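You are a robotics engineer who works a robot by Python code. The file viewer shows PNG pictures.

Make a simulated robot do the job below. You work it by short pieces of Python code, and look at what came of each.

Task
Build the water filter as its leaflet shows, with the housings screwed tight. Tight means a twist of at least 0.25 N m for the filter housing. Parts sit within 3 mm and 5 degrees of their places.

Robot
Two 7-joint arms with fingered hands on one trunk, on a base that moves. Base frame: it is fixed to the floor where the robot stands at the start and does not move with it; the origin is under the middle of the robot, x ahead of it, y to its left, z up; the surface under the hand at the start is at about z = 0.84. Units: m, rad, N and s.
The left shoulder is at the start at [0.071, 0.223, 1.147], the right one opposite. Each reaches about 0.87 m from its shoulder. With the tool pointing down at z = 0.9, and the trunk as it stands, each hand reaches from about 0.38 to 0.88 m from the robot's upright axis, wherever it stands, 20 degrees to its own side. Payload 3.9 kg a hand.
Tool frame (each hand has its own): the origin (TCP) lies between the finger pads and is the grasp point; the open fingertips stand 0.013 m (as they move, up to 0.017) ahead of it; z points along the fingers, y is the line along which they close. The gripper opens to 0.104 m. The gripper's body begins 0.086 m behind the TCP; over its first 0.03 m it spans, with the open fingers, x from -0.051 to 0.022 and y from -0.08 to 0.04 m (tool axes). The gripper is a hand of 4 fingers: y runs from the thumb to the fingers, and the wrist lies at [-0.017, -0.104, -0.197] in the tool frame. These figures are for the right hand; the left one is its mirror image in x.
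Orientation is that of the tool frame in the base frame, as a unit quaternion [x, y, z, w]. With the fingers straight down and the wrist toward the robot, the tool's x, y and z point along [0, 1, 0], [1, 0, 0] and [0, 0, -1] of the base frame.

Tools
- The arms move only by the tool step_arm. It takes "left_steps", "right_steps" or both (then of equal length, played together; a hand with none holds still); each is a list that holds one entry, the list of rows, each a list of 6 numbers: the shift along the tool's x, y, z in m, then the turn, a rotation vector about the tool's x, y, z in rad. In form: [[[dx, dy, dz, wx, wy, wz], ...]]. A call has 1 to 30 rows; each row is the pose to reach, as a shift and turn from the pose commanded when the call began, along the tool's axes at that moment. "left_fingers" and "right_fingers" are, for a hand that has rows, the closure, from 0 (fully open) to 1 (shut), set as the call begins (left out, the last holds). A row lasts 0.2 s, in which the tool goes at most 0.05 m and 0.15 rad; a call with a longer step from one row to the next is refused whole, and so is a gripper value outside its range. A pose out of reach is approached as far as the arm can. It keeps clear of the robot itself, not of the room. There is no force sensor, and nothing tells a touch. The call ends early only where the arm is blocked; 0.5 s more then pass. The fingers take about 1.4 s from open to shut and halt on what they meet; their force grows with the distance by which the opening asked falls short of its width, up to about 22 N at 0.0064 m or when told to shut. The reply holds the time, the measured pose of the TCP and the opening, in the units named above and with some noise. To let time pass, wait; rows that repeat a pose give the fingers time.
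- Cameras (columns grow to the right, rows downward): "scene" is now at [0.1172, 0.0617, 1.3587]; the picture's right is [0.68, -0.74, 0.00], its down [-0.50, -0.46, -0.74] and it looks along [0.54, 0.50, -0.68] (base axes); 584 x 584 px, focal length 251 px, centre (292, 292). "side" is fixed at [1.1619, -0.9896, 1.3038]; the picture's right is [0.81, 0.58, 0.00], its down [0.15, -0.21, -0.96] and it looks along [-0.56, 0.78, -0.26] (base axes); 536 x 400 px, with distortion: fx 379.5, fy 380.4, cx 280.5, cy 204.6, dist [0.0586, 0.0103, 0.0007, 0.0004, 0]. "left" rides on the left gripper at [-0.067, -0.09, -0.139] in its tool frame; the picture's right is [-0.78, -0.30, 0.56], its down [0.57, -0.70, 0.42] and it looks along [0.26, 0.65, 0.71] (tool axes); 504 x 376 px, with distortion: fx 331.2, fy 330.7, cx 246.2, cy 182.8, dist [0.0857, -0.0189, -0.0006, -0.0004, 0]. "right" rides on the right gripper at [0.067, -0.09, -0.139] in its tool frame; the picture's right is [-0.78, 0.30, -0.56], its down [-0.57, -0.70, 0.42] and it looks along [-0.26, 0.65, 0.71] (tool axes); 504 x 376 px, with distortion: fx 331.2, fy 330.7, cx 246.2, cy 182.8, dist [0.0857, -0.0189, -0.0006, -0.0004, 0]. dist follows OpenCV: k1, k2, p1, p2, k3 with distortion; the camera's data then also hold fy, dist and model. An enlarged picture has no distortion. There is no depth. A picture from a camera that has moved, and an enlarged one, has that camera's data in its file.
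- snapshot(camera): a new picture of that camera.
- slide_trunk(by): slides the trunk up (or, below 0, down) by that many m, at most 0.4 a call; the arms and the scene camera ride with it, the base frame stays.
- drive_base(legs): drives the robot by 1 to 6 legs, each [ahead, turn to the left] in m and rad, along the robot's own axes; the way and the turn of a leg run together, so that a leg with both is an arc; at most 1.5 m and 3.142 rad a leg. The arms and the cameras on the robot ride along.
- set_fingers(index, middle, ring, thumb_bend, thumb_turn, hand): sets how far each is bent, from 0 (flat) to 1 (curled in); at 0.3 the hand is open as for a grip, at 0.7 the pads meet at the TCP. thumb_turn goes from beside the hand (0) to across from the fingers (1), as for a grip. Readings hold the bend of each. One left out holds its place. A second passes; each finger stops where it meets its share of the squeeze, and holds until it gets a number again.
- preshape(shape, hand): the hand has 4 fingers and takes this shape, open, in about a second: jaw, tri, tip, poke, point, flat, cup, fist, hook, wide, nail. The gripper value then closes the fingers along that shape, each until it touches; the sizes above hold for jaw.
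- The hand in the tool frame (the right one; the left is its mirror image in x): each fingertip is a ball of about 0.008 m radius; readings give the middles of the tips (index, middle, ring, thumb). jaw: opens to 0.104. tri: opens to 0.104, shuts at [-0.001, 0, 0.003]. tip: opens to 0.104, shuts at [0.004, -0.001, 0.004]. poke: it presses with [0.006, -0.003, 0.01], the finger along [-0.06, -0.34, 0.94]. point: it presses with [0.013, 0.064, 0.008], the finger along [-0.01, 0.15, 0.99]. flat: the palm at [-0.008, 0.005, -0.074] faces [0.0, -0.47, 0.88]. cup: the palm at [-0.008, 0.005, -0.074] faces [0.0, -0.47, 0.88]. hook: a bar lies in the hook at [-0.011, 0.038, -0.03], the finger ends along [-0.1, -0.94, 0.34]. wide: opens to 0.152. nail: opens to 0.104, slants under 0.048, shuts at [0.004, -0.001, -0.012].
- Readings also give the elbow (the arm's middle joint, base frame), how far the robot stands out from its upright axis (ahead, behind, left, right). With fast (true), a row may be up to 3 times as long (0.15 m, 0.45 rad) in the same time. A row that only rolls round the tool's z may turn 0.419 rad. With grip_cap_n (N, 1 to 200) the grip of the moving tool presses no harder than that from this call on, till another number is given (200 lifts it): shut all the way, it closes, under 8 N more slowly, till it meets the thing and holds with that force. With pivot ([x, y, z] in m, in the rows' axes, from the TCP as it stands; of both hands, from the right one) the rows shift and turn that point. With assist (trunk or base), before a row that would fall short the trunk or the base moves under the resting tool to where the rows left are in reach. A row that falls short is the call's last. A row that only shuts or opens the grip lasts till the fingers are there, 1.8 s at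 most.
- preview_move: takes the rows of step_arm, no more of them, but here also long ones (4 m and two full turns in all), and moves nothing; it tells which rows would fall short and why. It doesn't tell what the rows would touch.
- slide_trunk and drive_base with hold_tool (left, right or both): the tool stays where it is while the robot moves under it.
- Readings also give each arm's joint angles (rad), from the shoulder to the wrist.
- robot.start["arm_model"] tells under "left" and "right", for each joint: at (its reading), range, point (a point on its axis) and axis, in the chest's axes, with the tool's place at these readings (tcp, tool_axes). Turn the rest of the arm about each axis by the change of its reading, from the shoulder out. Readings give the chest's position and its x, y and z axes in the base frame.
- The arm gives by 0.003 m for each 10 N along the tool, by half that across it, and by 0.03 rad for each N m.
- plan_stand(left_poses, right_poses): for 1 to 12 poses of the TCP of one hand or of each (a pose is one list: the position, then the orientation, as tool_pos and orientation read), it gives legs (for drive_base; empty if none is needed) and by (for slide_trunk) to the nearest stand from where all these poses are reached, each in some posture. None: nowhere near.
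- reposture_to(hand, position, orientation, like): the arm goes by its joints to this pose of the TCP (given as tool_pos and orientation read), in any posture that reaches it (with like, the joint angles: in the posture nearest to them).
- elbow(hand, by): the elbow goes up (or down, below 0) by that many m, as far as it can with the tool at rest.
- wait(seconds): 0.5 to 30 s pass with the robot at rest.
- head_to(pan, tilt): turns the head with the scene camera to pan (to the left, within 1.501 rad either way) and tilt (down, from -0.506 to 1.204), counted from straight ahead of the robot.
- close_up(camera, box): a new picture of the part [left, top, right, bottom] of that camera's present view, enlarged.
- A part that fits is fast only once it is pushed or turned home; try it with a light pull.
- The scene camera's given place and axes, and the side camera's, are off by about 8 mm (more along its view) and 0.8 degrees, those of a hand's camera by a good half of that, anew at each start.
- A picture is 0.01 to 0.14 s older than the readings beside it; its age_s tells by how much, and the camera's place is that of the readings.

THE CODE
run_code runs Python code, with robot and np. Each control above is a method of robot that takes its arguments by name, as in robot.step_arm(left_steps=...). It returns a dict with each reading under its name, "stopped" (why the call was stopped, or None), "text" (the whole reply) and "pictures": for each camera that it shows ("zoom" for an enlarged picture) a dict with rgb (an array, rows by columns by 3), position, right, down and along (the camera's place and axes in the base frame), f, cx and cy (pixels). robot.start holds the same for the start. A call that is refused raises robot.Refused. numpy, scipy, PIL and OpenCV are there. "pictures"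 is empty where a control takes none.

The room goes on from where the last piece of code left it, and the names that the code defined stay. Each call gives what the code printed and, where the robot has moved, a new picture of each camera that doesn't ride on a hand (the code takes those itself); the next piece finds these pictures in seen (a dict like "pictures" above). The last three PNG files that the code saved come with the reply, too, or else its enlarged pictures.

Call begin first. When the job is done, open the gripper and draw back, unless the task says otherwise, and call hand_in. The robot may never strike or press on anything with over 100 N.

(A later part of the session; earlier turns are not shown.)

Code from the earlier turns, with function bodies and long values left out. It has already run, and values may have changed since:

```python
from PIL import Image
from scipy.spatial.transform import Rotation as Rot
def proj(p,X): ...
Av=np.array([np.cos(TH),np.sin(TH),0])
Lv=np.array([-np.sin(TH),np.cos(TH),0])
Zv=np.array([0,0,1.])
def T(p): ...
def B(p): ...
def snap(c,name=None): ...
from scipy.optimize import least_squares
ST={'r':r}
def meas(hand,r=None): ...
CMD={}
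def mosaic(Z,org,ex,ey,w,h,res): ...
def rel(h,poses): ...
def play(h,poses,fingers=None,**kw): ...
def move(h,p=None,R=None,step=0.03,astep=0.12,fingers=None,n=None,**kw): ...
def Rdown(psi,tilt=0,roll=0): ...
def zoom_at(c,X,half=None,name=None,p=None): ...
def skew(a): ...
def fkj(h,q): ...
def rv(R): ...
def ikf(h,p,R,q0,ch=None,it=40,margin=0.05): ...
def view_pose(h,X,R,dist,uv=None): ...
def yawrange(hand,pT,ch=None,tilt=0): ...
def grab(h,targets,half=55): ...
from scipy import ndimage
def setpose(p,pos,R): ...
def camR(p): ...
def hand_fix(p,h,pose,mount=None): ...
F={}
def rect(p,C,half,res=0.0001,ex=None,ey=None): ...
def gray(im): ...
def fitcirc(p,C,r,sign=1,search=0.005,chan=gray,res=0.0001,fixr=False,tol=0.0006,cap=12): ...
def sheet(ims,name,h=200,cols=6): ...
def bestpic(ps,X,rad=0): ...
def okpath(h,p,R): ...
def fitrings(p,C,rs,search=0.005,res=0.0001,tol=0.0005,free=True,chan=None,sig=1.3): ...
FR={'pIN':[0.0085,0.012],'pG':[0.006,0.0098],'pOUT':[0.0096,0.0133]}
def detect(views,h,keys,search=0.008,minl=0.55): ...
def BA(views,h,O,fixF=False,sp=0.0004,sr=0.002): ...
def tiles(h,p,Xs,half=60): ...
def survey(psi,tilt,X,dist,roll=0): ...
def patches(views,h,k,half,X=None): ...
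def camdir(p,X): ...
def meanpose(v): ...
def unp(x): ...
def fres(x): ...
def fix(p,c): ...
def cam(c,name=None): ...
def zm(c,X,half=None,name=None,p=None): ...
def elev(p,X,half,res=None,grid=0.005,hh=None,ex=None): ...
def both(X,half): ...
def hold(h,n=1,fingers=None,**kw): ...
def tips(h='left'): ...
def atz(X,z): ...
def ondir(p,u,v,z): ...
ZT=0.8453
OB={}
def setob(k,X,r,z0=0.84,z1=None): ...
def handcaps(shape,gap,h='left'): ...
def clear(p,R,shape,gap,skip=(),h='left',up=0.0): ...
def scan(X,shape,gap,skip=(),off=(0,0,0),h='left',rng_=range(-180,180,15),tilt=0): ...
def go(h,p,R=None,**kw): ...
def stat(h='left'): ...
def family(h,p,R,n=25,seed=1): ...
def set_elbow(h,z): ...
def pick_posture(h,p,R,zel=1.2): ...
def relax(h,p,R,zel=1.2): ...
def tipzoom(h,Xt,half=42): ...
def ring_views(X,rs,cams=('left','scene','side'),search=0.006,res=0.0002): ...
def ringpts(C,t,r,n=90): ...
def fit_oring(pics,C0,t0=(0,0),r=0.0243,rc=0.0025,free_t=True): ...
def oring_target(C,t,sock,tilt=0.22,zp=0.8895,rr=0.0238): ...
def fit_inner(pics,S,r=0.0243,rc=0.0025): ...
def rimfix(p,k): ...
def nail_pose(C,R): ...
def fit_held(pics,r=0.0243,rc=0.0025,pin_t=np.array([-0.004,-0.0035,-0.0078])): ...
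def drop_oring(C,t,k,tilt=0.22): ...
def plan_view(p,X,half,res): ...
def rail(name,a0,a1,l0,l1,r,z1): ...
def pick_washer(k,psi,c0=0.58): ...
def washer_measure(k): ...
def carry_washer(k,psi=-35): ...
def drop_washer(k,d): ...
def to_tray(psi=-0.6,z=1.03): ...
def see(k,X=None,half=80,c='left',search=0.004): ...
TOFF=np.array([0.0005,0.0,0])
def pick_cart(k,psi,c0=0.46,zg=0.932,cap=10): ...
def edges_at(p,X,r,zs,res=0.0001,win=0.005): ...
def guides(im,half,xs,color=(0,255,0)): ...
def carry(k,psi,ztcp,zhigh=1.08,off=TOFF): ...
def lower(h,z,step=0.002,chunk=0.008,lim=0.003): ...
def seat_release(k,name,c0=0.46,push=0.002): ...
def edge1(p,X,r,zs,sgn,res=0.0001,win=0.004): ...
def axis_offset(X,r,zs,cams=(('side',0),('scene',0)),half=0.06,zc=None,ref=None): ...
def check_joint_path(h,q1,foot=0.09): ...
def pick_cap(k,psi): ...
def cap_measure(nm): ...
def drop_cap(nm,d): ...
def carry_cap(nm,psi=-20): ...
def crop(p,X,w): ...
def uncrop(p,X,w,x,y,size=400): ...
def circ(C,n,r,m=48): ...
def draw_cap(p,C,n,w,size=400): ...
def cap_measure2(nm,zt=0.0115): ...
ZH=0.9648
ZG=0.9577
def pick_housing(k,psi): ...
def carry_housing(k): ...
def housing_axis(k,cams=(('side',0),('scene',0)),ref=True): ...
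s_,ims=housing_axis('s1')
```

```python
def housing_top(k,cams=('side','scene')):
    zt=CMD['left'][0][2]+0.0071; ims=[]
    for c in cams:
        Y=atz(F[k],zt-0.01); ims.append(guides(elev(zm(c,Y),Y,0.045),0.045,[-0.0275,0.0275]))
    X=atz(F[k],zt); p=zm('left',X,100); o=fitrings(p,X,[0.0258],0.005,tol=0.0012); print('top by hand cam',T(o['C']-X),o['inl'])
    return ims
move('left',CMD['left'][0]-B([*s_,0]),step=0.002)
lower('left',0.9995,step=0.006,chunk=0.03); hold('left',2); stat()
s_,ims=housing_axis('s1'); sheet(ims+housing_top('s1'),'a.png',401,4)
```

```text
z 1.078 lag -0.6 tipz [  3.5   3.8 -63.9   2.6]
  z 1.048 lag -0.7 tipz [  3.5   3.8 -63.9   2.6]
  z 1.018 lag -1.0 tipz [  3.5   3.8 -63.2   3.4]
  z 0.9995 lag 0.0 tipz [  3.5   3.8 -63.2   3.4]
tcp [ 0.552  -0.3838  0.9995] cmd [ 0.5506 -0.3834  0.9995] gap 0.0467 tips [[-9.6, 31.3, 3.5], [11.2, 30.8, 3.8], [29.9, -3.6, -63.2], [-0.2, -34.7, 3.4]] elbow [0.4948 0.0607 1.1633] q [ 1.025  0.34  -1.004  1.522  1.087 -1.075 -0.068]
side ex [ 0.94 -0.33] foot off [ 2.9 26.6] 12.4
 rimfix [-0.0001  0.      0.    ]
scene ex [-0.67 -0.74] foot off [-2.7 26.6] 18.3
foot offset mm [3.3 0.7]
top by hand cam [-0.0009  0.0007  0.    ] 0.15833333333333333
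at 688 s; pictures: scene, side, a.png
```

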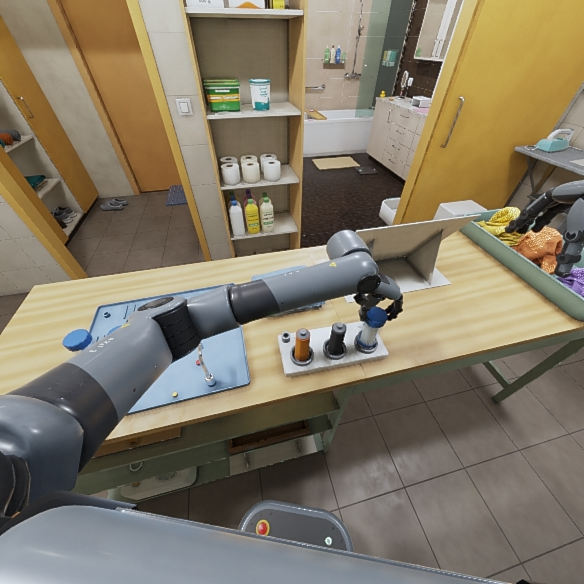

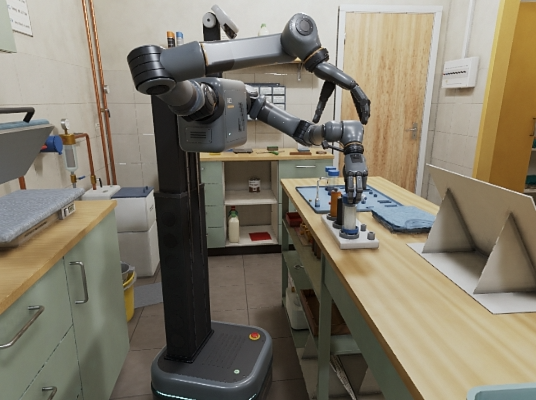

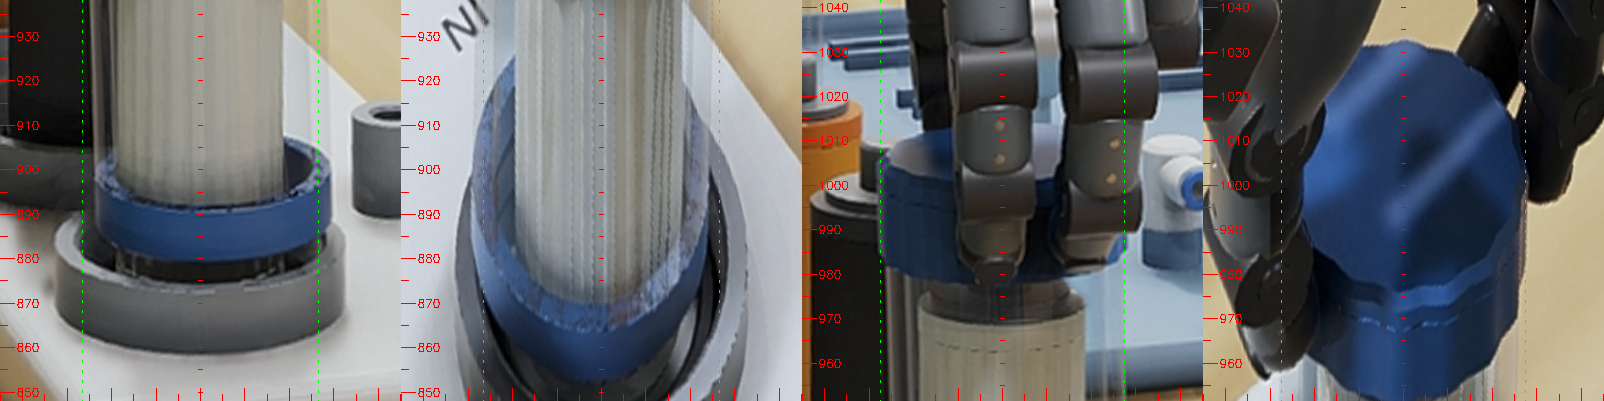

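```python
def straighten(foot,top=(0,0),h=0.108):
    d=np.array(foot)-np.array(top); w=B([-d[1]/h,d[0]/h,0]); p,R=CMD['left']
    move('left',p-B([top[0],top[1],0]),Rot.from_rotvec(w).as_matrix()@R,n=2); hold('left',1)
straighten(s_,(0.0003,0.0))
s_,ims=housing_axis('s1'); sheet(ims+housing_top('s1'),'a.png',401,4)
```

```text
side ex [ 0.94 -0.33] foot off [-0.7 26.6] 16.1
 rimfix [0.0001 0.     0.    ]
scene ex [-0.67 -0.74] foot off [-4.7 26.6] 12.1
foot offset mm [1.1 5.4]
top by hand cam [-0.0011  0.0008  0.    ] 0.15
at 689 s; pictures: scene, side, a.png
```

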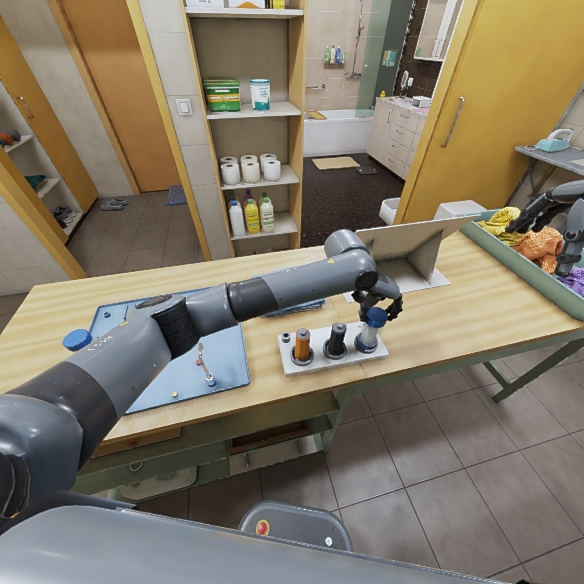

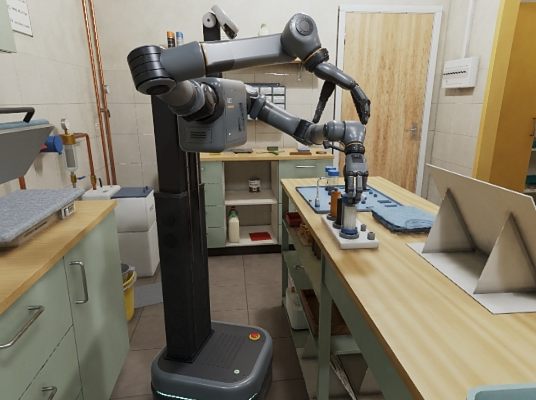

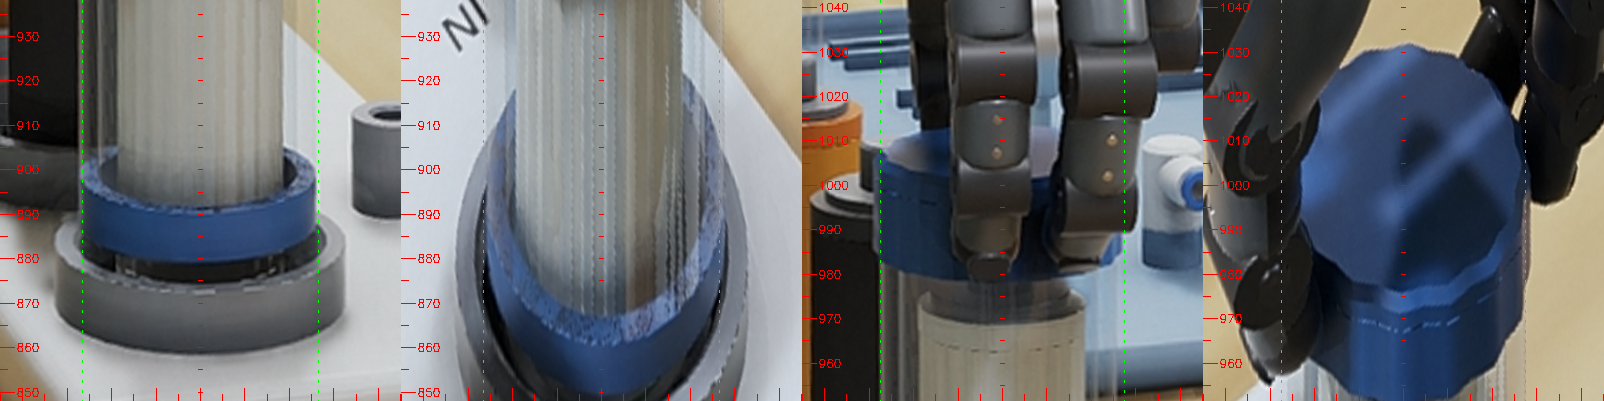

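```python
def blue_edges(p,X,r,z,res=0.0001,win=0.007):
    d=X-p['position']; d[2]=0; d/=np.linalg.norm(d); ex=np.cross(d,Zv); xs=np.arange(-r-win,r+win,res); img=np.asarray(p['rgb']).astype(np.float32); prof=0
    for dz in np.linspace(-0.002,0.002,9):
        uv=proj(p,atz(X,z+dz)+xs[:,None]*ex); prof=prof+np.stack([ndimage.map_coordinates(img[...,c],uv.T[::-1],order=1) for c in range(3)],1)/9
    bl=(prof[:,2]-prof[:,0])/(prof[:,2]+prof[:,0]+10); g=np.gradient(ndimage.gaussian_filter1d(bl,2.5)); n=int(2*win/res)
    i=g[:n].argmax(); j=len(xs)-n+g[-n:].argmin()
    return ex,xs[i]+r,xs[j]-r
def housing_axis(k,sidemode=0,show=True):
    zt=CMD['left'][0][2]; zb=zt-(ZG-ZT); ims=[]; A=[]; b=[]
    for c in ('side','scene'):
        Y=atz(F[k],zb+0.006); p=zm(c,atz(Y,zb-0.01))
        if c=='scene':
            p1=zm(c,F[k]); dd=rimfix(p1,k)['position']-p1['position']; p=setpose(p,p['position']+dd,camR(p))
        ex,e0,e1=blue_edges(p,F[k],0.0266,zb+0.006); print(c,'edges mm',round(e0*1000,1),round(e1*1000,1))
        A.append(T(ex)[:2]); b.append(e0 if (c=='side' and sidemode) else (e0+e1)/2); ims.append(guides(elev(p,Y,0.045),0.045,[-0.0265,0.0265]))
    s_=np.linalg.solve(np.array(A),np.array(b)); print('foot offset mm',(s_*1000).round(1)); return s_,ims
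straighten((-0.0006,-0.0003),(-0.0014,0))
s_,ims=housing_axis('s1')
if np.linalg.norm(s_)<0.002:
    move('left',CMD['left'][0]-B([*s_,0]),step=0.002)
    lower('left',0.9855,step=0.001,chunk=0.002,lim=0.0025); stat()
    s_,ims=housing_axis('s1'); sheet(ims+housing_top('s1'),'a.png',401,4)
```

```text
side edges mm 0.4 -1.4
scene edges mm 5.2 0.8
foot offset mm [-1.5 -2.7]
at 690 s; pictures: scene, side, 1430_zoom.png, 1432_zoom.png, 1434_zoom.png
```

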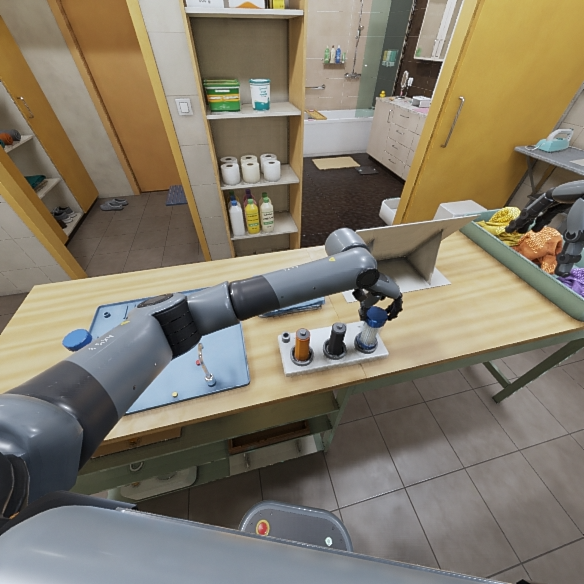

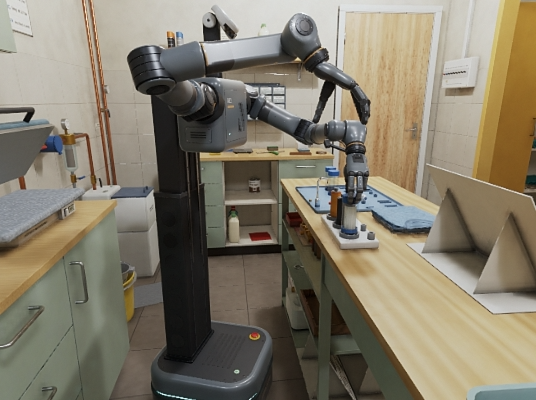

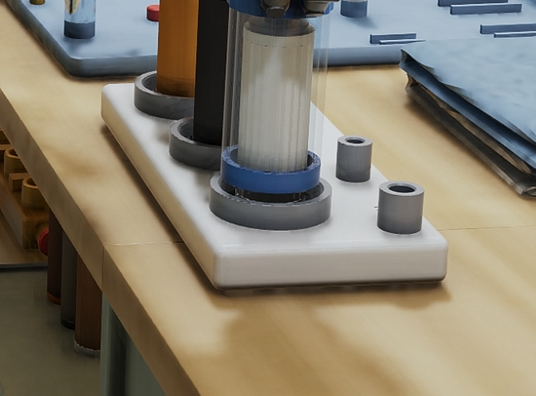

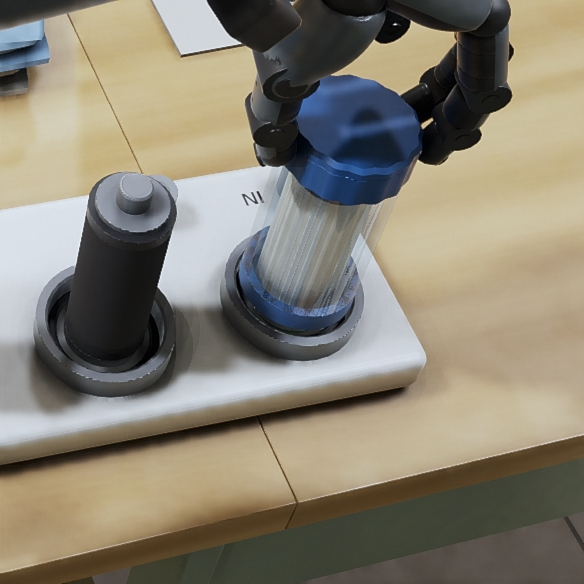

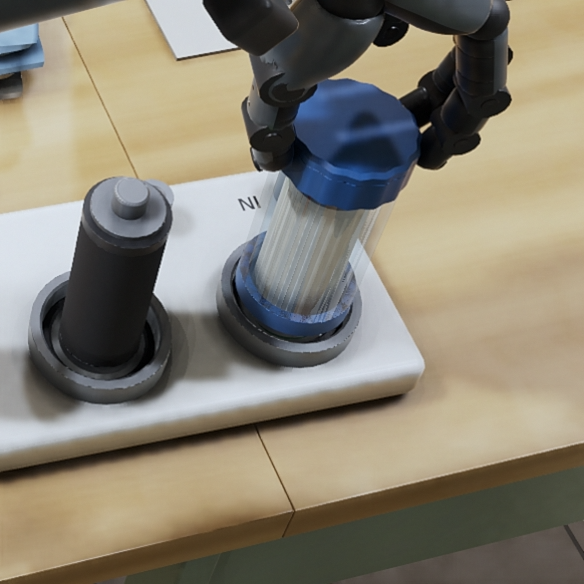

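```python
sheet(ims+housing_top('s1'),'a.png',401,4)
```

```text
top by hand cam [0.0003 0.0009 0.    ] 0.15
at 690 s; pictures: a.png
```

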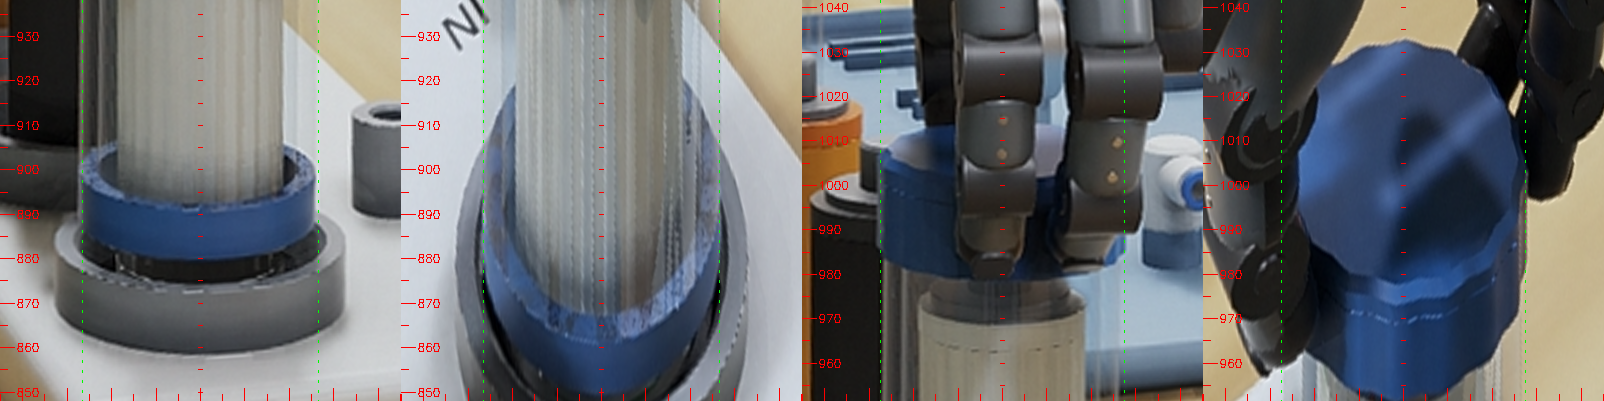

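```python
move('left',CMD['left'][0]+B([0.0006,0,0]),step=0.002)
lower('left',0.9855,step=0.001,chunk=0.002,lim=0.0028); stat()
def foot_views(k):
    Y=atz(F[k],0.885); return [guides(elev(zm(c,Y),Y,0.045),0.045,[-0.0265,0.0265]) for c in ('side','scene')]
sheet(foot_views('s1')+housing_top('s1'),'a.png',401,4)
```

```text
z 0.9975 lag -0.7 tipz [  3.5   3.8 -63.2   3.4]
  z 0.9955 lag -0.2 tipz [  3.5   3.8 -63.2   3.4]
  z 0.9935 lag 0.6 tipz [  3.5   3.8 -63.2   3.4]
  z 0.9915 lag -0.1 tipz [  3.5   3.8 -63.2   2.6]
  z 0.9895 lag 1.5 tipz [  3.5   3.8 -63.2   2.6]
  z 0.9875 lag 3.4 tipz [  3.5   3.8 -63.2   3. ]
blocked?
tcp [ 0.5515 -0.3852  0.9909] cmd [ 0.5523 -0.3834  0.9875] gap 0.0471 tips [[-9.6, 31.3, 3.5], [11.2, 30.8, 3.8], [29.9, -3.6, -63.2], [0.3, -35.1, 3.0]] elbow [0.497  0.0588 1.1631] q [ 1.033  0.337 -1.009  1.48   1.152 -1.052 -0.105]
top by hand cam [ 0.0011 -0.0007  0.    ] 0.15833333333333333
at 694 s; pictures: scene, side, a.png
```

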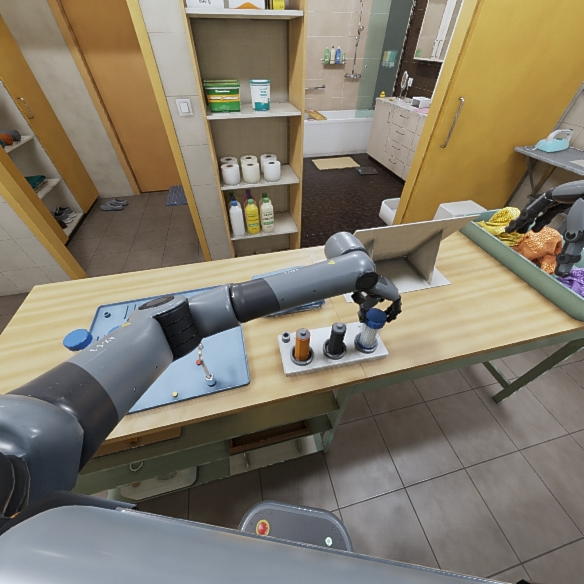

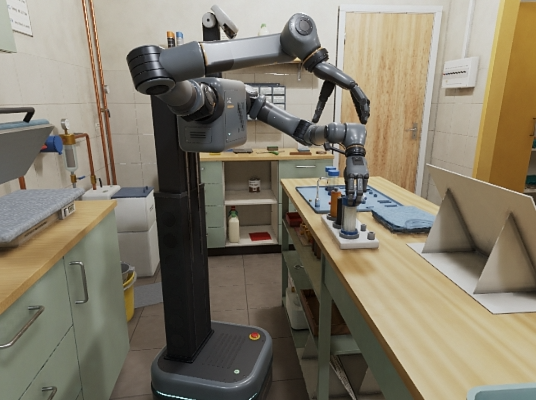

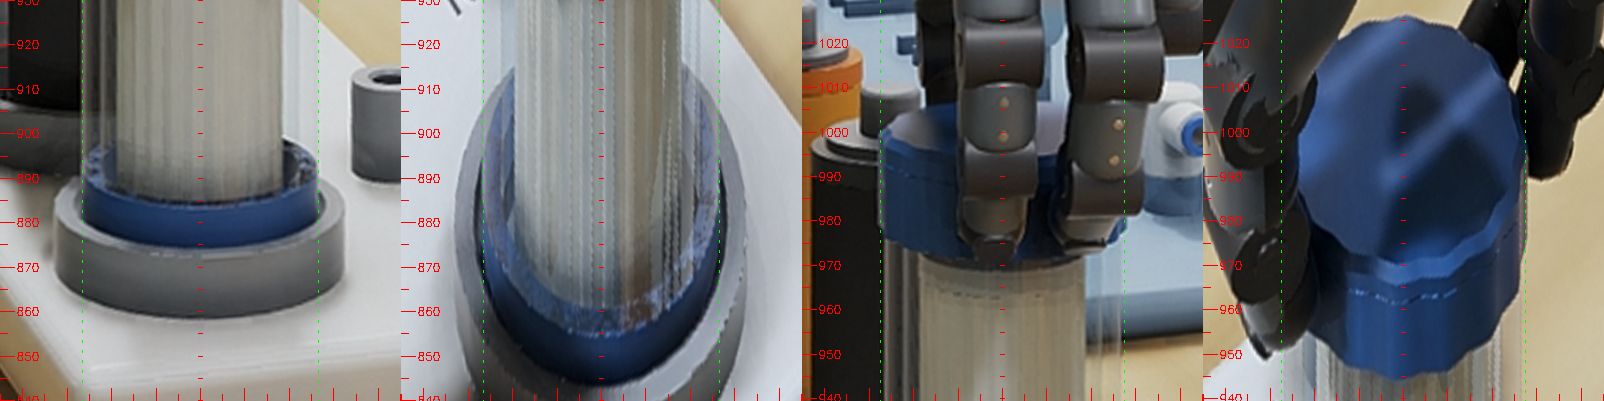

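```python
def yaw_of(R): y=T(R[:,1]); return np.degrees(np.arctan2(y[1],y[0]))
def turn_poses(k,deg,dz=0,rate=0.1):
    p,R=CMD['left']; n=max(1,int(np.ceil(abs(np.radians(deg))/rate))); c=atz(F[k],p[2]); out=[]
    for i in range(1,n+1):
        Q=Rot.from_rotvec(Zv*np.radians(deg)*i/n).as_matrix(); out.append((c+Q@(p-c)+[0,0,dz*i/n],Q@R))
    return out
def turn(k,deg,dz=0,rate=0.1,fingers=None,**kw):
    ps=turn_poses(k,deg,dz,rate)
    t=robot.preview_move(left_steps=[rel('left',ps[:30])])['text']
    if 'fall short' in t: print('preview:',t[:200]); raise RuntimeError('turn not reachable')
    return play('left',ps,fingers,**kw)
def ring_top(k):
    """height of the top edge of the blue foot ring, from its near face in the side camera"""
    p=zm('side',atz(F[k],0.885)); d=F[k]-p['position']; d[2]=0; d/=np.linalg.norm(d); ex=np.cross(d,Zv); zs=np.arange(0.883,0.897,0.00005); prof=0; img=np.asarray(p['rgb']).astype(np.float32)
    for th in np.radians(np.linspace(-50,-15,15) if k!='s1' else np.linspace(-35,35,25)):
        P=atz(F[k],0)+0.0266*(np.sin(th)*ex-np.cos(th)*d)+zs[:,None]*Zv; uv=proj(p,P); c=np.stack([ndimage.map_coordinates(img[...,i],uv.T[::-1],order=1) for i in range(3)],1)
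        prof=prof+(c[:,2]-c[:,0])/(c[:,2]+c[:,0]+10)
    g=np.gradient(ndimage.gaussian_filter1d(prof,4)); return zs[g.argmin()]
def state(k,tag=''):
    p,R=meas('left'); pc,Rc=CMD['left']; w=T(Rc@rv(Rc.T@R))
    print(tag,'yaw',round(yaw_of(Rc),1),'lag mrad',(w*1000).round(0),'pos lag',(T(p-pc)*1000).round(1),'z',pc[2].round(4),'ringtop',ring_top(k).round(4),'gap',ST['r']['left_finger_gap'],'tipx',(tips()[[0,1,3],0]*1000).round(1))
move('left',atz(CMD['left'][0],0.9892),step=0.002); state('s1','start')
ims=[tipzoom('left',[0,0,-0.005],80)['rgb']]
for i in range(3):
    turn('s1',-15,-0.0001); state('s1'); ims.append(tipzoom('left',[0,0,-0.005],80)['rgb'])
sheet(ims,'a.png',300,4); sheet(foot_views('s1'),'b.png',401,4)
```

```text
start yaw -95.0 lag mrad [ 2. -1. -3.] pos lag [-0.9 -1.9  1.9] z 0.9892 ringtop 0.8939 gap 0.0471 tipx [-9.6 11.2  0.3]
 yaw -110.0 lag mrad [-3. -1. -1.] pos lag [-0.8 -1.9  1.9] z 0.9891 ringtop 0.8938 gap 0.0471 tipx [-9.6 11.2 -0.7]
 yaw -125.0 lag mrad [-2.  4. -2.] pos lag [-0.8 -1.7  1.8] z 0.989 ringtop 0.8937 gap 0.0471 tipx [-9.6 11.2  0.1]
 yaw -140.0 lag mrad [-3.  1. -0.] pos lag [ 0.3 -1.1  1.9] z 0.9889 ringtop 0.892 gap 0.0471 tipx [-9.6 11.2  0.1]
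at 697 s; pictures: scene, side, a.png, b.png
```

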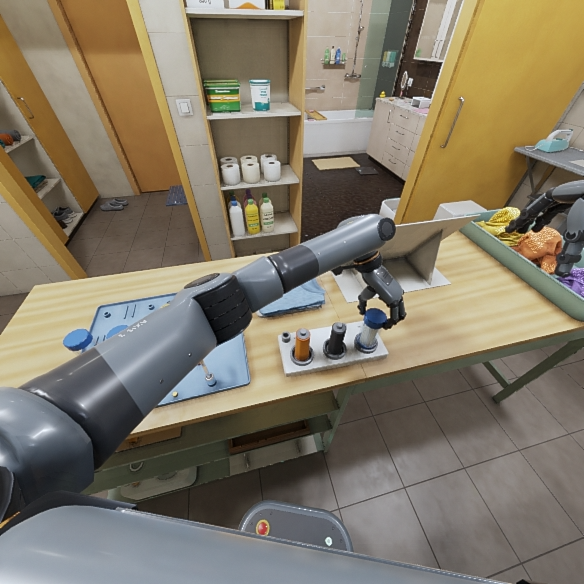

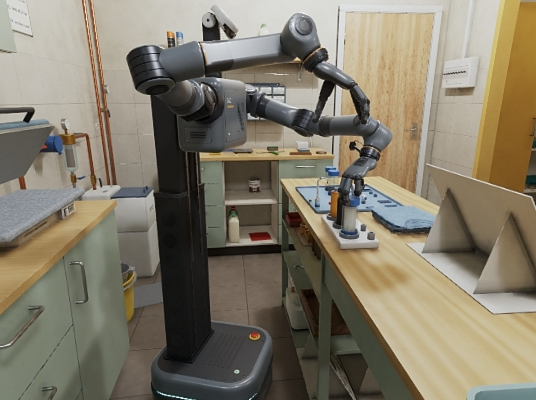

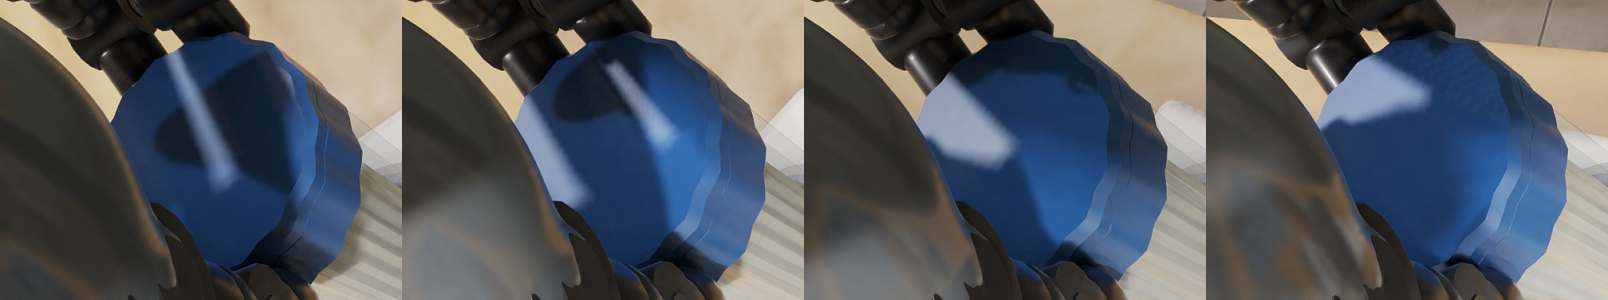

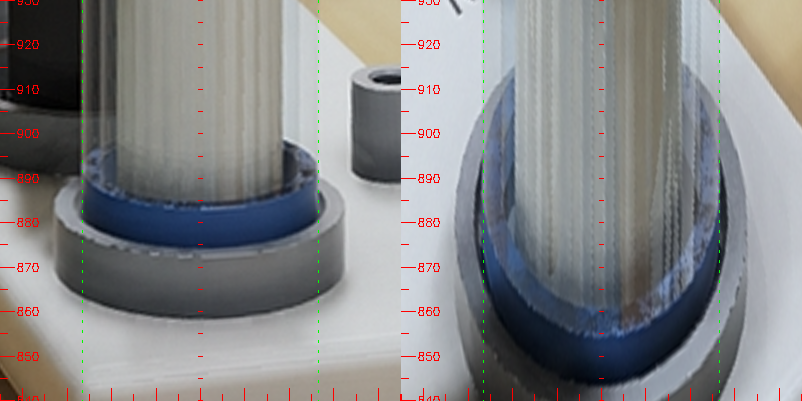

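```python
go('right',B([0.38,-0.66,1.28]),Rdown(-0.6))
def band_bottom(k,z0=0.975):
    p=zm('side',atz(F[k],z0)); d=F[k]-p['position']; d[2]=0; d/=np.linalg.norm(d); ex=np.cross(d,Zv); zs=np.arange(z0-0.008,z0+0.008,0.00005); img=np.asarray(p['rgb']).astype(np.float32); out=[]
    for th in np.radians(np.linspace(-50,30,41)):
        P=atz(F[k],0)+0.0272*(np.sin(th)*ex-np.cos(th)*d)+zs[:,None]*Zv; uv=proj(p,P); c=np.stack([ndimage.map_coordinates(img[...,i],uv.T[::-1],order=1) for i in range(3)],1)
        bl=(c[:,2]-c[:,0])/(c[:,2]+c[:,0]+10); g=np.gradient(ndimage.gaussian_filter1d(bl,6))
        if bl[-40:].mean()>0.2 and bl[:40].mean()<0.12: out.append(zs[g.argmax()])
    return (round(float(np.median(out)),4),len(out)) if out else None
def state(k,tag=''):
    p,R=meas('left'); pc,Rc=CMD['left']; w=T(Rc@rv(Rc.T@R))
    print(tag,'yaw',round(yaw_of(Rc),1),'lag mrad',(w*1000).round(0),'pos lag',(T(p-pc)*1000).round(1),'z',pc[2].round(4),'band',band_bottom(k),'gap',ST['r']['left_finger_gap'],'tipx',(tips()[[0,1,3],0]*1000).round(1))
HOFF=np.array([0.0005,-0.001,0])
def regrip(k,psi,z,cap=12):
    hold('left',1,0.39); hold('left',1)
    y0=yaw_of(CMD['left'][1]); y0=y0-360 if y0>90 else y0
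    R=Rdown(np.radians(y0)); move('left',atz(F[k],z)-R@HOFF,R,step=0.003)
    turn(k,psi-y0,rate=0.14); hold('left',1); state(k,'open')
    hold('left',1,1.0,grip_cap_n=cap); hold('left',1)
regrip('s1',25,0.991)
move('left',CMD['left'][0]-[0,0,0.001],step=0.002); state('s1','gripped')
ims=[tipzoom('left',[0,0,-0.005],80)['rgb']]
for i in range(4):
    turn('s1',-42.5,-0.0003); state('s1'); ims.append(tipzoom('left',[0,0,-0.005],80)['rgb'])
sheet(ims,'a.png',240,5); sheet(foot_views('s1'),'b.png',401,4)
```

```text
open yaw 25.0 lag mrad [-3.  0. -3.] pos lag [ 0.2 -0.9 -0.8] z 0.991 band (0.9777, 39) gap 0.0636 tipx [-9.8 10.6 -0.3]
gripped yaw 25.0 lag mrad [-3.  0. -3.] pos lag [ 0.6 -0.8  0.1] z 0.99 band (0.9779, 35) gap 0.0473 tipx [-8.6 11.5 -0.5]
 yaw -17.5 lag mrad [-4.  1. -1.] pos lag [ 0.6 -0.2 -0.4] z 0.9897 band (0.9775, 41) gap 0.047 tipx [-8.6 11.5 -0.5]
 yaw -60.0 lag mrad [-0. -2.  0.] pos lag [ 0.7 -1.2  1. ] z 0.9894 band (0.9774, 37) gap 0.0469 tipx [-8.6 11.5 -0.8]
 yaw -102.5 lag mrad [-4.  5. -3.] pos lag [-0.4 -1.3 -0.1] z 0.9891 band (0.9778, 10) gap 0.0473 tipx [-8.6 11.5 -0.2]
 yaw -145.0 lag mrad [-2.  6.  1.] pos lag [ 0.5 -1.2 -0.7] z 0.9888 band (0.9768, 19) gap 0.0472 tipx [-8.6 11.5 -0.2]
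at 717 s; pictures: scene, side, a.png, b.png
```

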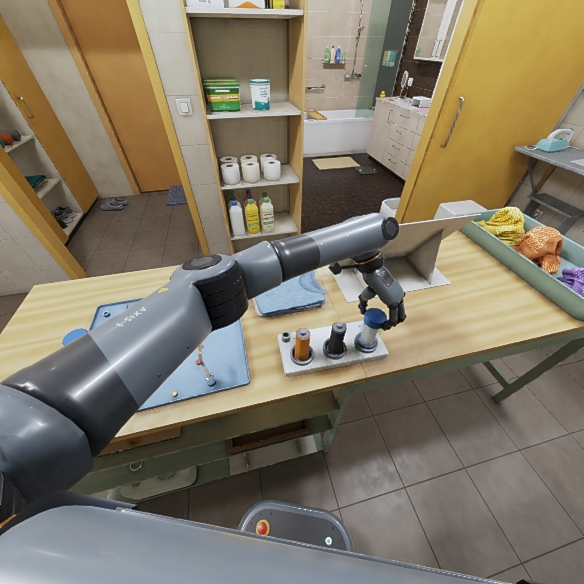

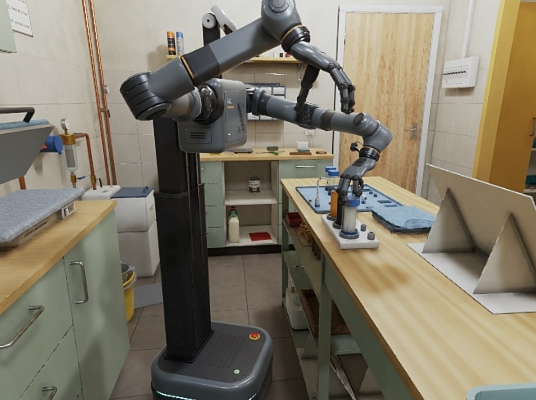

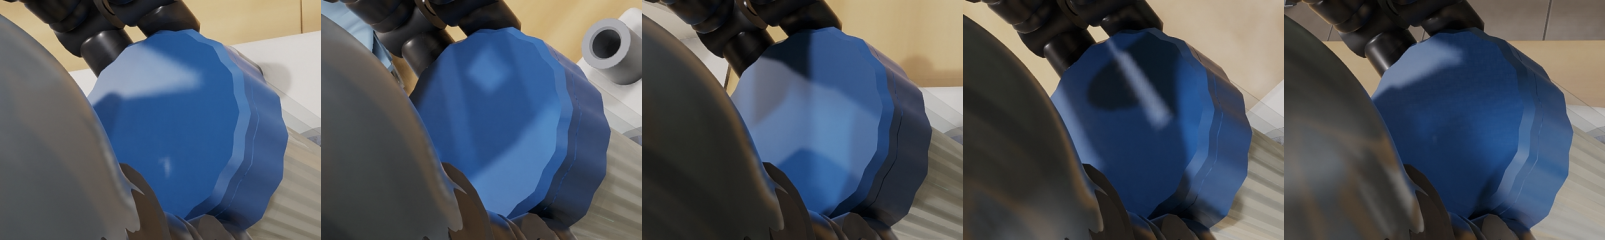

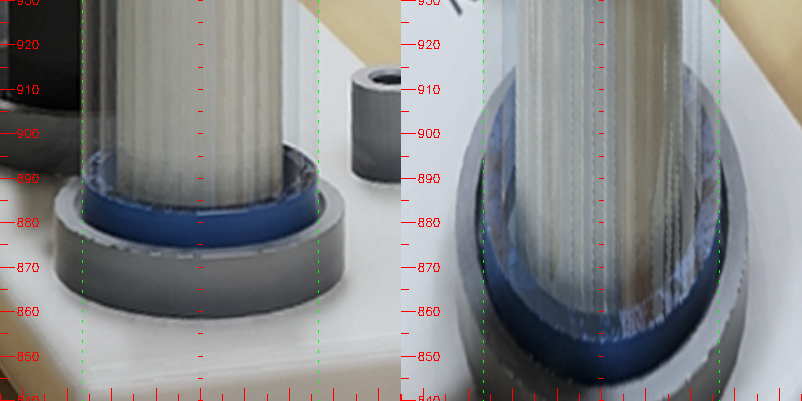

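```python
def scallop(k,zb,N=None,show=False):
    """phase of the band's scallops relative to the hand, in degrees"""
    p0,R0=CMD['left']; X=atz(F[k],zb); p=zoom_at('left',X+[0,0,0.01],80,None,hand_fix(PL0,'left',CMD['left'])); p=hand_fix(p,'left',CMD['left'])
    d=p['position']-X; a0=np.arctan2(T(d)[1],T(d)[0]); th=a0+np.radians(np.arange(-25,76,0.5)); rs=np.arange(0.023,0.032,0.00004); img=np.asarray(p['rgb']).astype(np.float32)
    P=X+(np.cos(th)[:,None,None]*Av+np.sin(th)[:,None,None]*Lv)*rs[None,:,None]; uv=proj(p,P.reshape(-1,3))
    c=np.stack([ndimage.map_coordinates(img[...,i],uv.T[::-1],order=1) for i in range(3)],1).reshape(len(th),len(rs),3)
    bl=(c[...,2]-c[...,0])/(c[...,2]+c[...,0]+10); g=np.gradient(ndimage.gaussian_filter1d(bl,2,axis=1),axis=1); r=rs[g.argmin(1)]; tt=th-np.radians(yaw_of(R0)); best=[]
    for n_ in ([N] if N else range(10,22)):
        A=np.stack([th*0+1,np.cos(th),np.sin(th),np.cos(n_*tt),np.sin(n_*tt)],1); s=least_squares(lambda x:(A@x-r)/0.0001,np.linalg.lstsq(A,r,rcond=None)[0],loss='cauchy',x_scale=0.001)
        best.append((round(s.cost,1),n_,round(np.degrees(np.arctan2(s.x[4],s.x[3]))/n_,2),round(np.hypot(s.x[3],s.x[4])*1000,2)))
    if show: return sorted(best)[:3],c
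    return sorted(best)[0]
PL0=snap('left')
def base_check():
    out=[]
    for k in ['pOUT','s3','s1']:
        o=fitrings(zm('scene',F[k]),F[k],FR[k] if k[0]=='p' else FR[k][1:],0.006,res=0.0002,tol=0.0008); out.append((k,(T(o['C']-F[k])[:2]*1000).round(1).tolist(),round(o['inl'],2)))
    print('base',out)
b,c=scallop('s1',0.9768,show=True); print(b); base_check()
Image.fromarray(c.astype(np.uint8)).resize((450,404)).save('a.png')
```

```text
[(np.float64(56.9), 16, np.float64(-3.15), np.float64(0.45)), (np.float64(61.2), 17, np.float64(-10.09), np.float64(0.44)), (np.float64(119.5), 15, np.float64(3.58), np.float64(0.4))]
base [('pOUT', [0.1, -0.2], np.float64(0.76)), ('s3', [-0.3, -0.1], np.float64(0.77)), ('s1', [0.0, -0.1], np.float64(0.72))]
at 717 s; pictures: a.png
```

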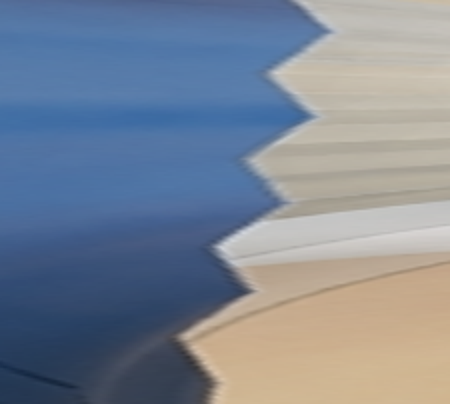

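```python
PITCH=0.0022
def wrap(x,per=22.5): return (x+per/2)%per-per/2
def stroke(k,psi0,psi1,step=17,thr=1.5,cap=12):
    hold('left',1,0.39); hold('left',1)
    y0=yaw_of(CMD['left'][1]); y0=y0-360 if y0>90 else y0
    R=Rdown(np.radians(y0)); move('left',atz(F[k],CMD['left'][0][2]+0.0005)-R@HOFF,R,step=0.003)
    turn(k,psi0-y0,rate=0.14); hold('left',1)
    bb=band_bottom(k); zb=bb[0] if bb and bb[1]>8 and abs(bb[0]+0.0133-CMD['left'][0][2])<0.004 else CMD['left'][0][2]-0.0133
    move('left',atz(CMD['left'][0],zb+0.0133),step=0.003)
    hold('left',1,1.0,grip_cap_n=cap); move('left',CMD['left'][0]-[0,0,0.0008],step=0.002)
    ph0=scallop(k,zb,16)[2]; print('stroke start band',bb,'phase',ph0); log=[]; psi=psi0
    while psi>psi1+1:
        d=min(step,psi-psi1); turn(k,-d,-PITCH*d/360); psi-=d; zb-=PITCH*d/360
        ph=scallop(k,zb,16); lag=T(CMD['left'][1]@rv(CMD['left'][1].T@meas('left')[1]))[2]
        log.append((round(psi),round(wrap(ph[2]-ph0),1),round(lag*1000)))
        if abs(wrap(ph[2]-ph0))>thr or lag>0.011: print(log); print('resistance'); state(k); return True,ph0,zb
    print([tuple(float(y) for y in x) for x in log]); return False,ph0,zb
for i in range(2):
    hit,ph0,zb=stroke('s1',25,-145); base_check()
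    if hit: break
sheet(foot_views('s1')+[tipzoom('left',[0,0,-0.005],80)['rgb']],'b.png',401,4)
```

```text
stroke start band (0.9768, 38) phase 6.5
[(8.0, 0.9, 0.0), (-9.0, -0.3, -3.0), (-26.0, -1.0, -1.0), (-43.0, -0.8, -1.0), (-60.0, -0.2, -1.0), (-77.0, -0.8, 0.0), (-94.0, -0.7, 3.0), (-111.0, -0.7, 0.0), (-128.0, 1.3, 2.0), (-145.0, 0.2, 1.0)]
base [('pOUT', [0.2, 0.5], np.float64(0.79)), ('s3', [-0.2, 0.5], np.float64(0.75)), ('s1', [0.2, 0.4], np.float64(0.79))]
stroke start band (0.9762, 39) phase -6.57
[(8, np.float64(0.7), 0), (-9, np.float64(0.3), 0), (-26, np.float64(0.3), -3), (-43, np.float64(1.1), -3), (-60, np.float64(2.0), -2)]
resistance
 yaw -60.0 lag mrad [ 0. -0. -2.] pos lag [ 0.8 -2.2 -0.7] z 0.9882 band (0.9759, 37) gap 0.0467 tipx [-8.4 11.5  0.2]
base [('pOUT', [0.1, -0.2], np.float64(0.76)), ('s3', [-0.2, -0.0], np.float64(0.68)), ('s1', [0.0, -0.0], np.float64(0.79))]
at 751 s; pictures: scene, side, b.png
```

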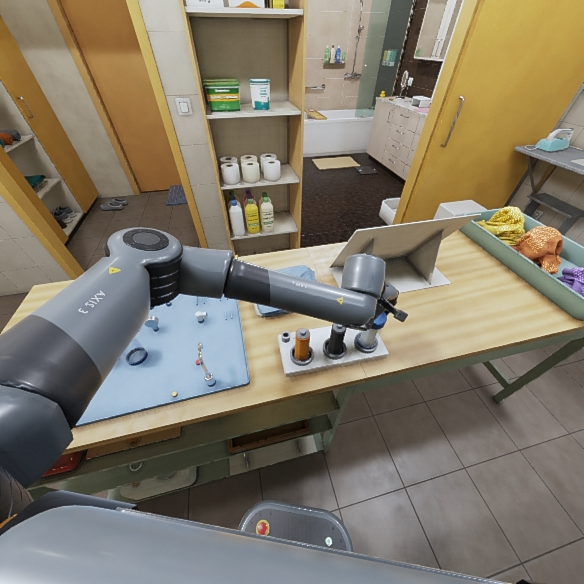

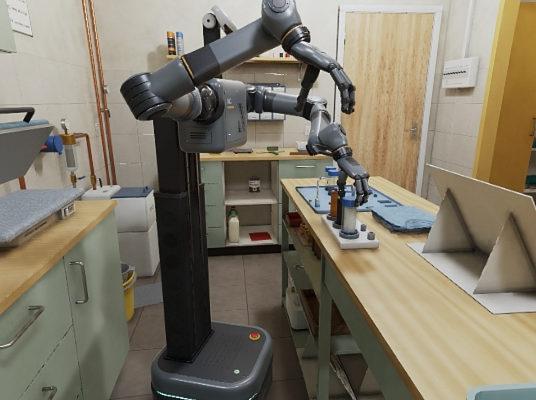

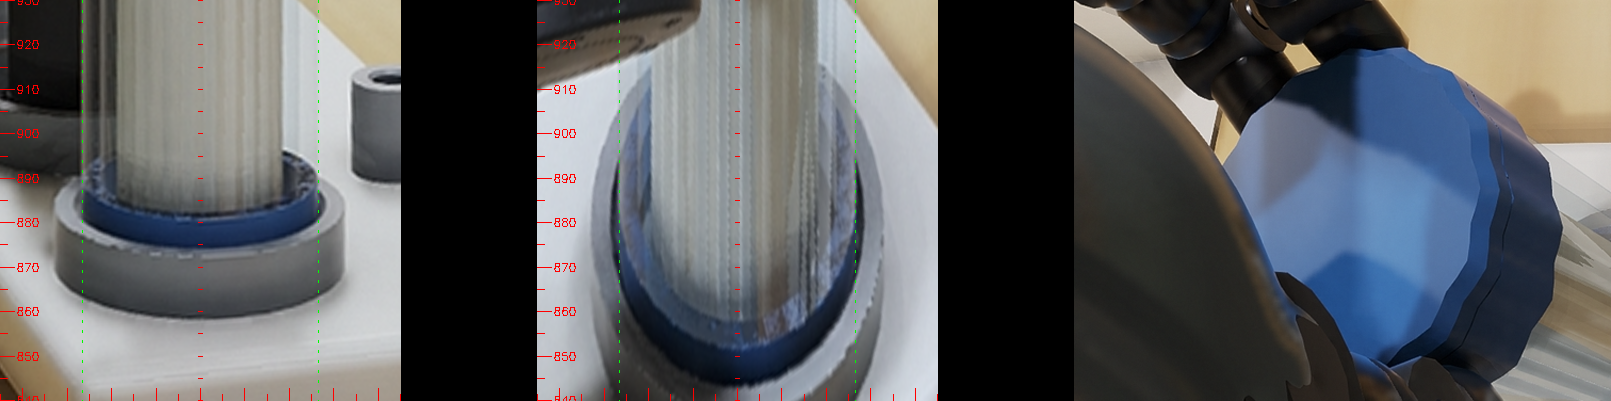

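```python
def scallop(k,zb,N=16,show=False,p=None):
    p0,R0=CMD['left']; X=atz(F[k],zb)
    if p is None: p=hand_fix(zoom_at('left',X+[0,0,0.01],80,None,hand_fix(PL0,'left',CMD['left'])),'left',CMD['left'])
    d=p['position']-X; a0=np.arctan2(T(d)[1],T(d)[0]); th=a0+np.radians(np.arange(-25,76,0.5)); rs=np.arange(0.023,0.032,0.00004); img=np.asarray(p['rgb']).astype(np.float32)
    P=X+(np.cos(th)[:,None,None]*Av+np.sin(th)[:,None,None]*Lv)*rs[None,:,None]; uv=proj(p,P.reshape(-1,3))
    c=np.stack([ndimage.map_coordinates(img[...,i],uv.T[::-1],order=1) for i in range(3)],1).reshape(len(th),len(rs),3)
    bl=(c[...,2]-c[...,0])/(c[...,2]+c[...,0]+10); g=np.gradient(ndimage.gaussian_filter1d(bl,2,axis=1),axis=1); r=rs[g.argmin(1)]*1000
    x=r*np.cos(th); y=r*np.sin(th); yw=np.radians(yaw_of(R0))
    def f(v):
        a=np.arctan2(y-v[1],x-v[0])-yw-v[2]; tri_=1-4*np.abs((a*N/2/np.pi+0.5)%1-0.5)
        return np.r_[(np.hypot(x-v[0],y-v[1])-v[3]-0.55*tri_)/0.08,(v[3]-27.3)/0.1]
    best=min((least_squares(f,[0,0,ph,27.3],loss='cauchy',x_scale=[1,1,.03,1]) for ph in np.radians([0,7.5,15])),key=lambda s:s.cost)
    return (round(best.cost,1),best.x[:2].round(1),round(float(wrap(np.degrees(best.x[2]))),2),best.x[3].round(2))
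zb=0.9759; ph0=scallop('s1',zb); print(ph0); PITCH=0.0018
for i in range(5):
    turn('s1',-17,-PITCH*17/360); print(scallop('s1',zb)); 
state('s1')
```

```text
(np.float64(120.2), array([-1.5,  1.6]), -2.1, np.float64(27.34))
(np.float64(145.4), array([-1.4,  2.3]), -1.87, np.float64(27.01))
(np.float64(193.5), array([-0.6,  2.7]), -2.77, np.float64(26.77))
(np.float64(183.8), array([0.3, 2.5]), -3.0, np.float64(26.94))
(np.float64(93.0), array([0.9, 2. ]), -2.4, np.float64(27.19))
(np.float64(29.5), array([1.3, 1.8]), -1.9, np.float64(27.2))
 yaw -145.0 lag mrad [-5.  3.  7.] pos lag [-0.5 -0.3 -1.4] z 0.9878 band (0.9754, 18) gap 0.046 tipx [-9.9 11.5  0. ]
at 756 s; pictures: scene, side, 1634_zoom.png, 1637_zoom.png, 1639_zoom.png
```

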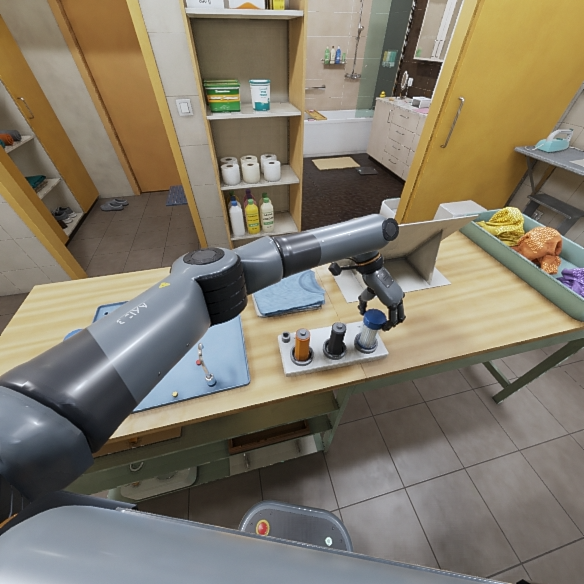

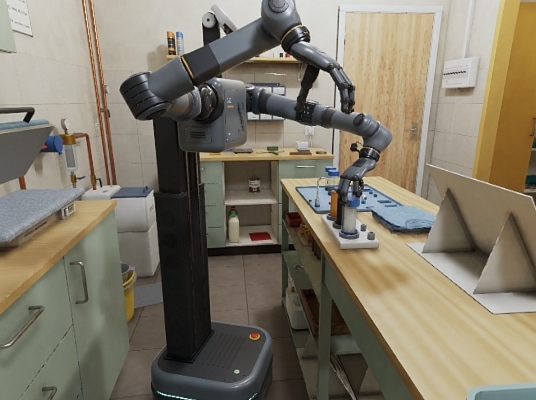

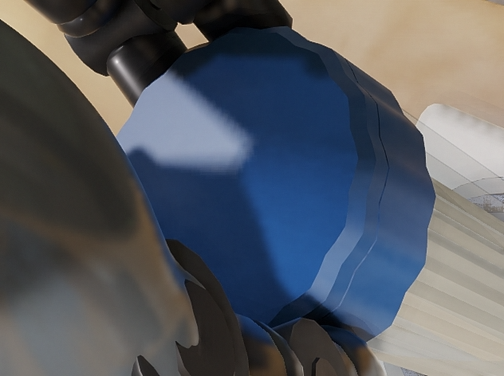

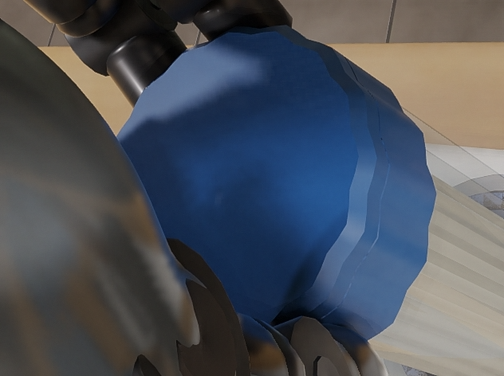

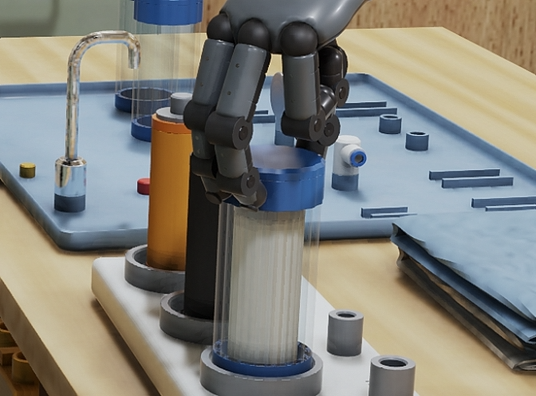

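```python
def stroke(k,psi0,psi1,step=17,thr=2.2,cap=12):
    hold('left',1,0.39); hold('left',1)
    y0=yaw_of(CMD['left'][1]); y0=y0-360 if y0>90 else y0
    R=Rdown(np.radians(y0)); move('left',atz(F[k],CMD['left'][0][2]+0.0005)-R@HOFF,R,step=0.003)
    turn(k,psi0-y0,rate=0.14); hold('left',1)
    bb=band_bottom(k); zb=bb[0] if bb and bb[1]>8 and abs(bb[0]+0.0133-CMD['left'][0][2])<0.004 else CMD['left'][0][2]-0.0133
    move('left',atz(CMD['left'][0],zb+0.0133),step=0.003)
    hold('left',1,1.0,grip_cap_n=cap); move('left',CMD['left'][0]-[0,0,0.0008],step=0.002); zb-=0.0025
    ph0=scallop(k,zb)[2]; print('stroke start band',bb,'phase',ph0); log=[]; psi=psi0; hit=False
    while psi>psi1+1 and not hit:
        d=min(step,psi-psi1); turn(k,-d,-PITCH*d/360); psi-=d; zb-=PITCH*d/360
        ph=scallop(k,zb); lag=T(CMD['left'][1]@rv(CMD['left'][1].T@meas('left')[1]))[2]
        log.append((int(round(psi)),round(float(wrap(ph[2]-ph0)),1),int(round(lag*1000))))
        hit=abs(wrap(ph[2]-ph0))>thr or lag>0.011
    print(log)
    if hit: print('resistance'); state(k)
    return hit,ph0,zb
for i in range(3):
    hit,ph0,zb=stroke('s1',25,-145); base_check()
    if hit: break
sheet(foot_views('s1')+[tipzoom('left',[0,0,-0.005],80)['rgb']],'b.png',401,4)
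```

```text
stroke start band (0.9754, 39) phase 8.37
[(8, 1.1, 2), (-9, 0.7, -2), (-26, 0.9, -3), (-43, 1.0, -1), (-60, 1.3, 0), (-77, 1.6, 0), (-94, 2.1, -2), (-111, 1.8, 0), (-128, 1.9, 0), (-145, 2.2, -1)]
resistance
 yaw -145.0 lag mrad [-4.  2. -1.] pos lag [0.3 0.3 1.6] z 0.987 band (0.9744, 18) gap 0.0478 tipx [-10.   10.4   0.4]
base [('pOUT', [0.1, -0.3], np.float64(0.74)), ('s3', [-0.3, -0.3], np.float64(0.73)), ('s1', [-0.0, -0.2], np.float64(0.73))]
at 776 s; pictures: scene, side, b.png
```

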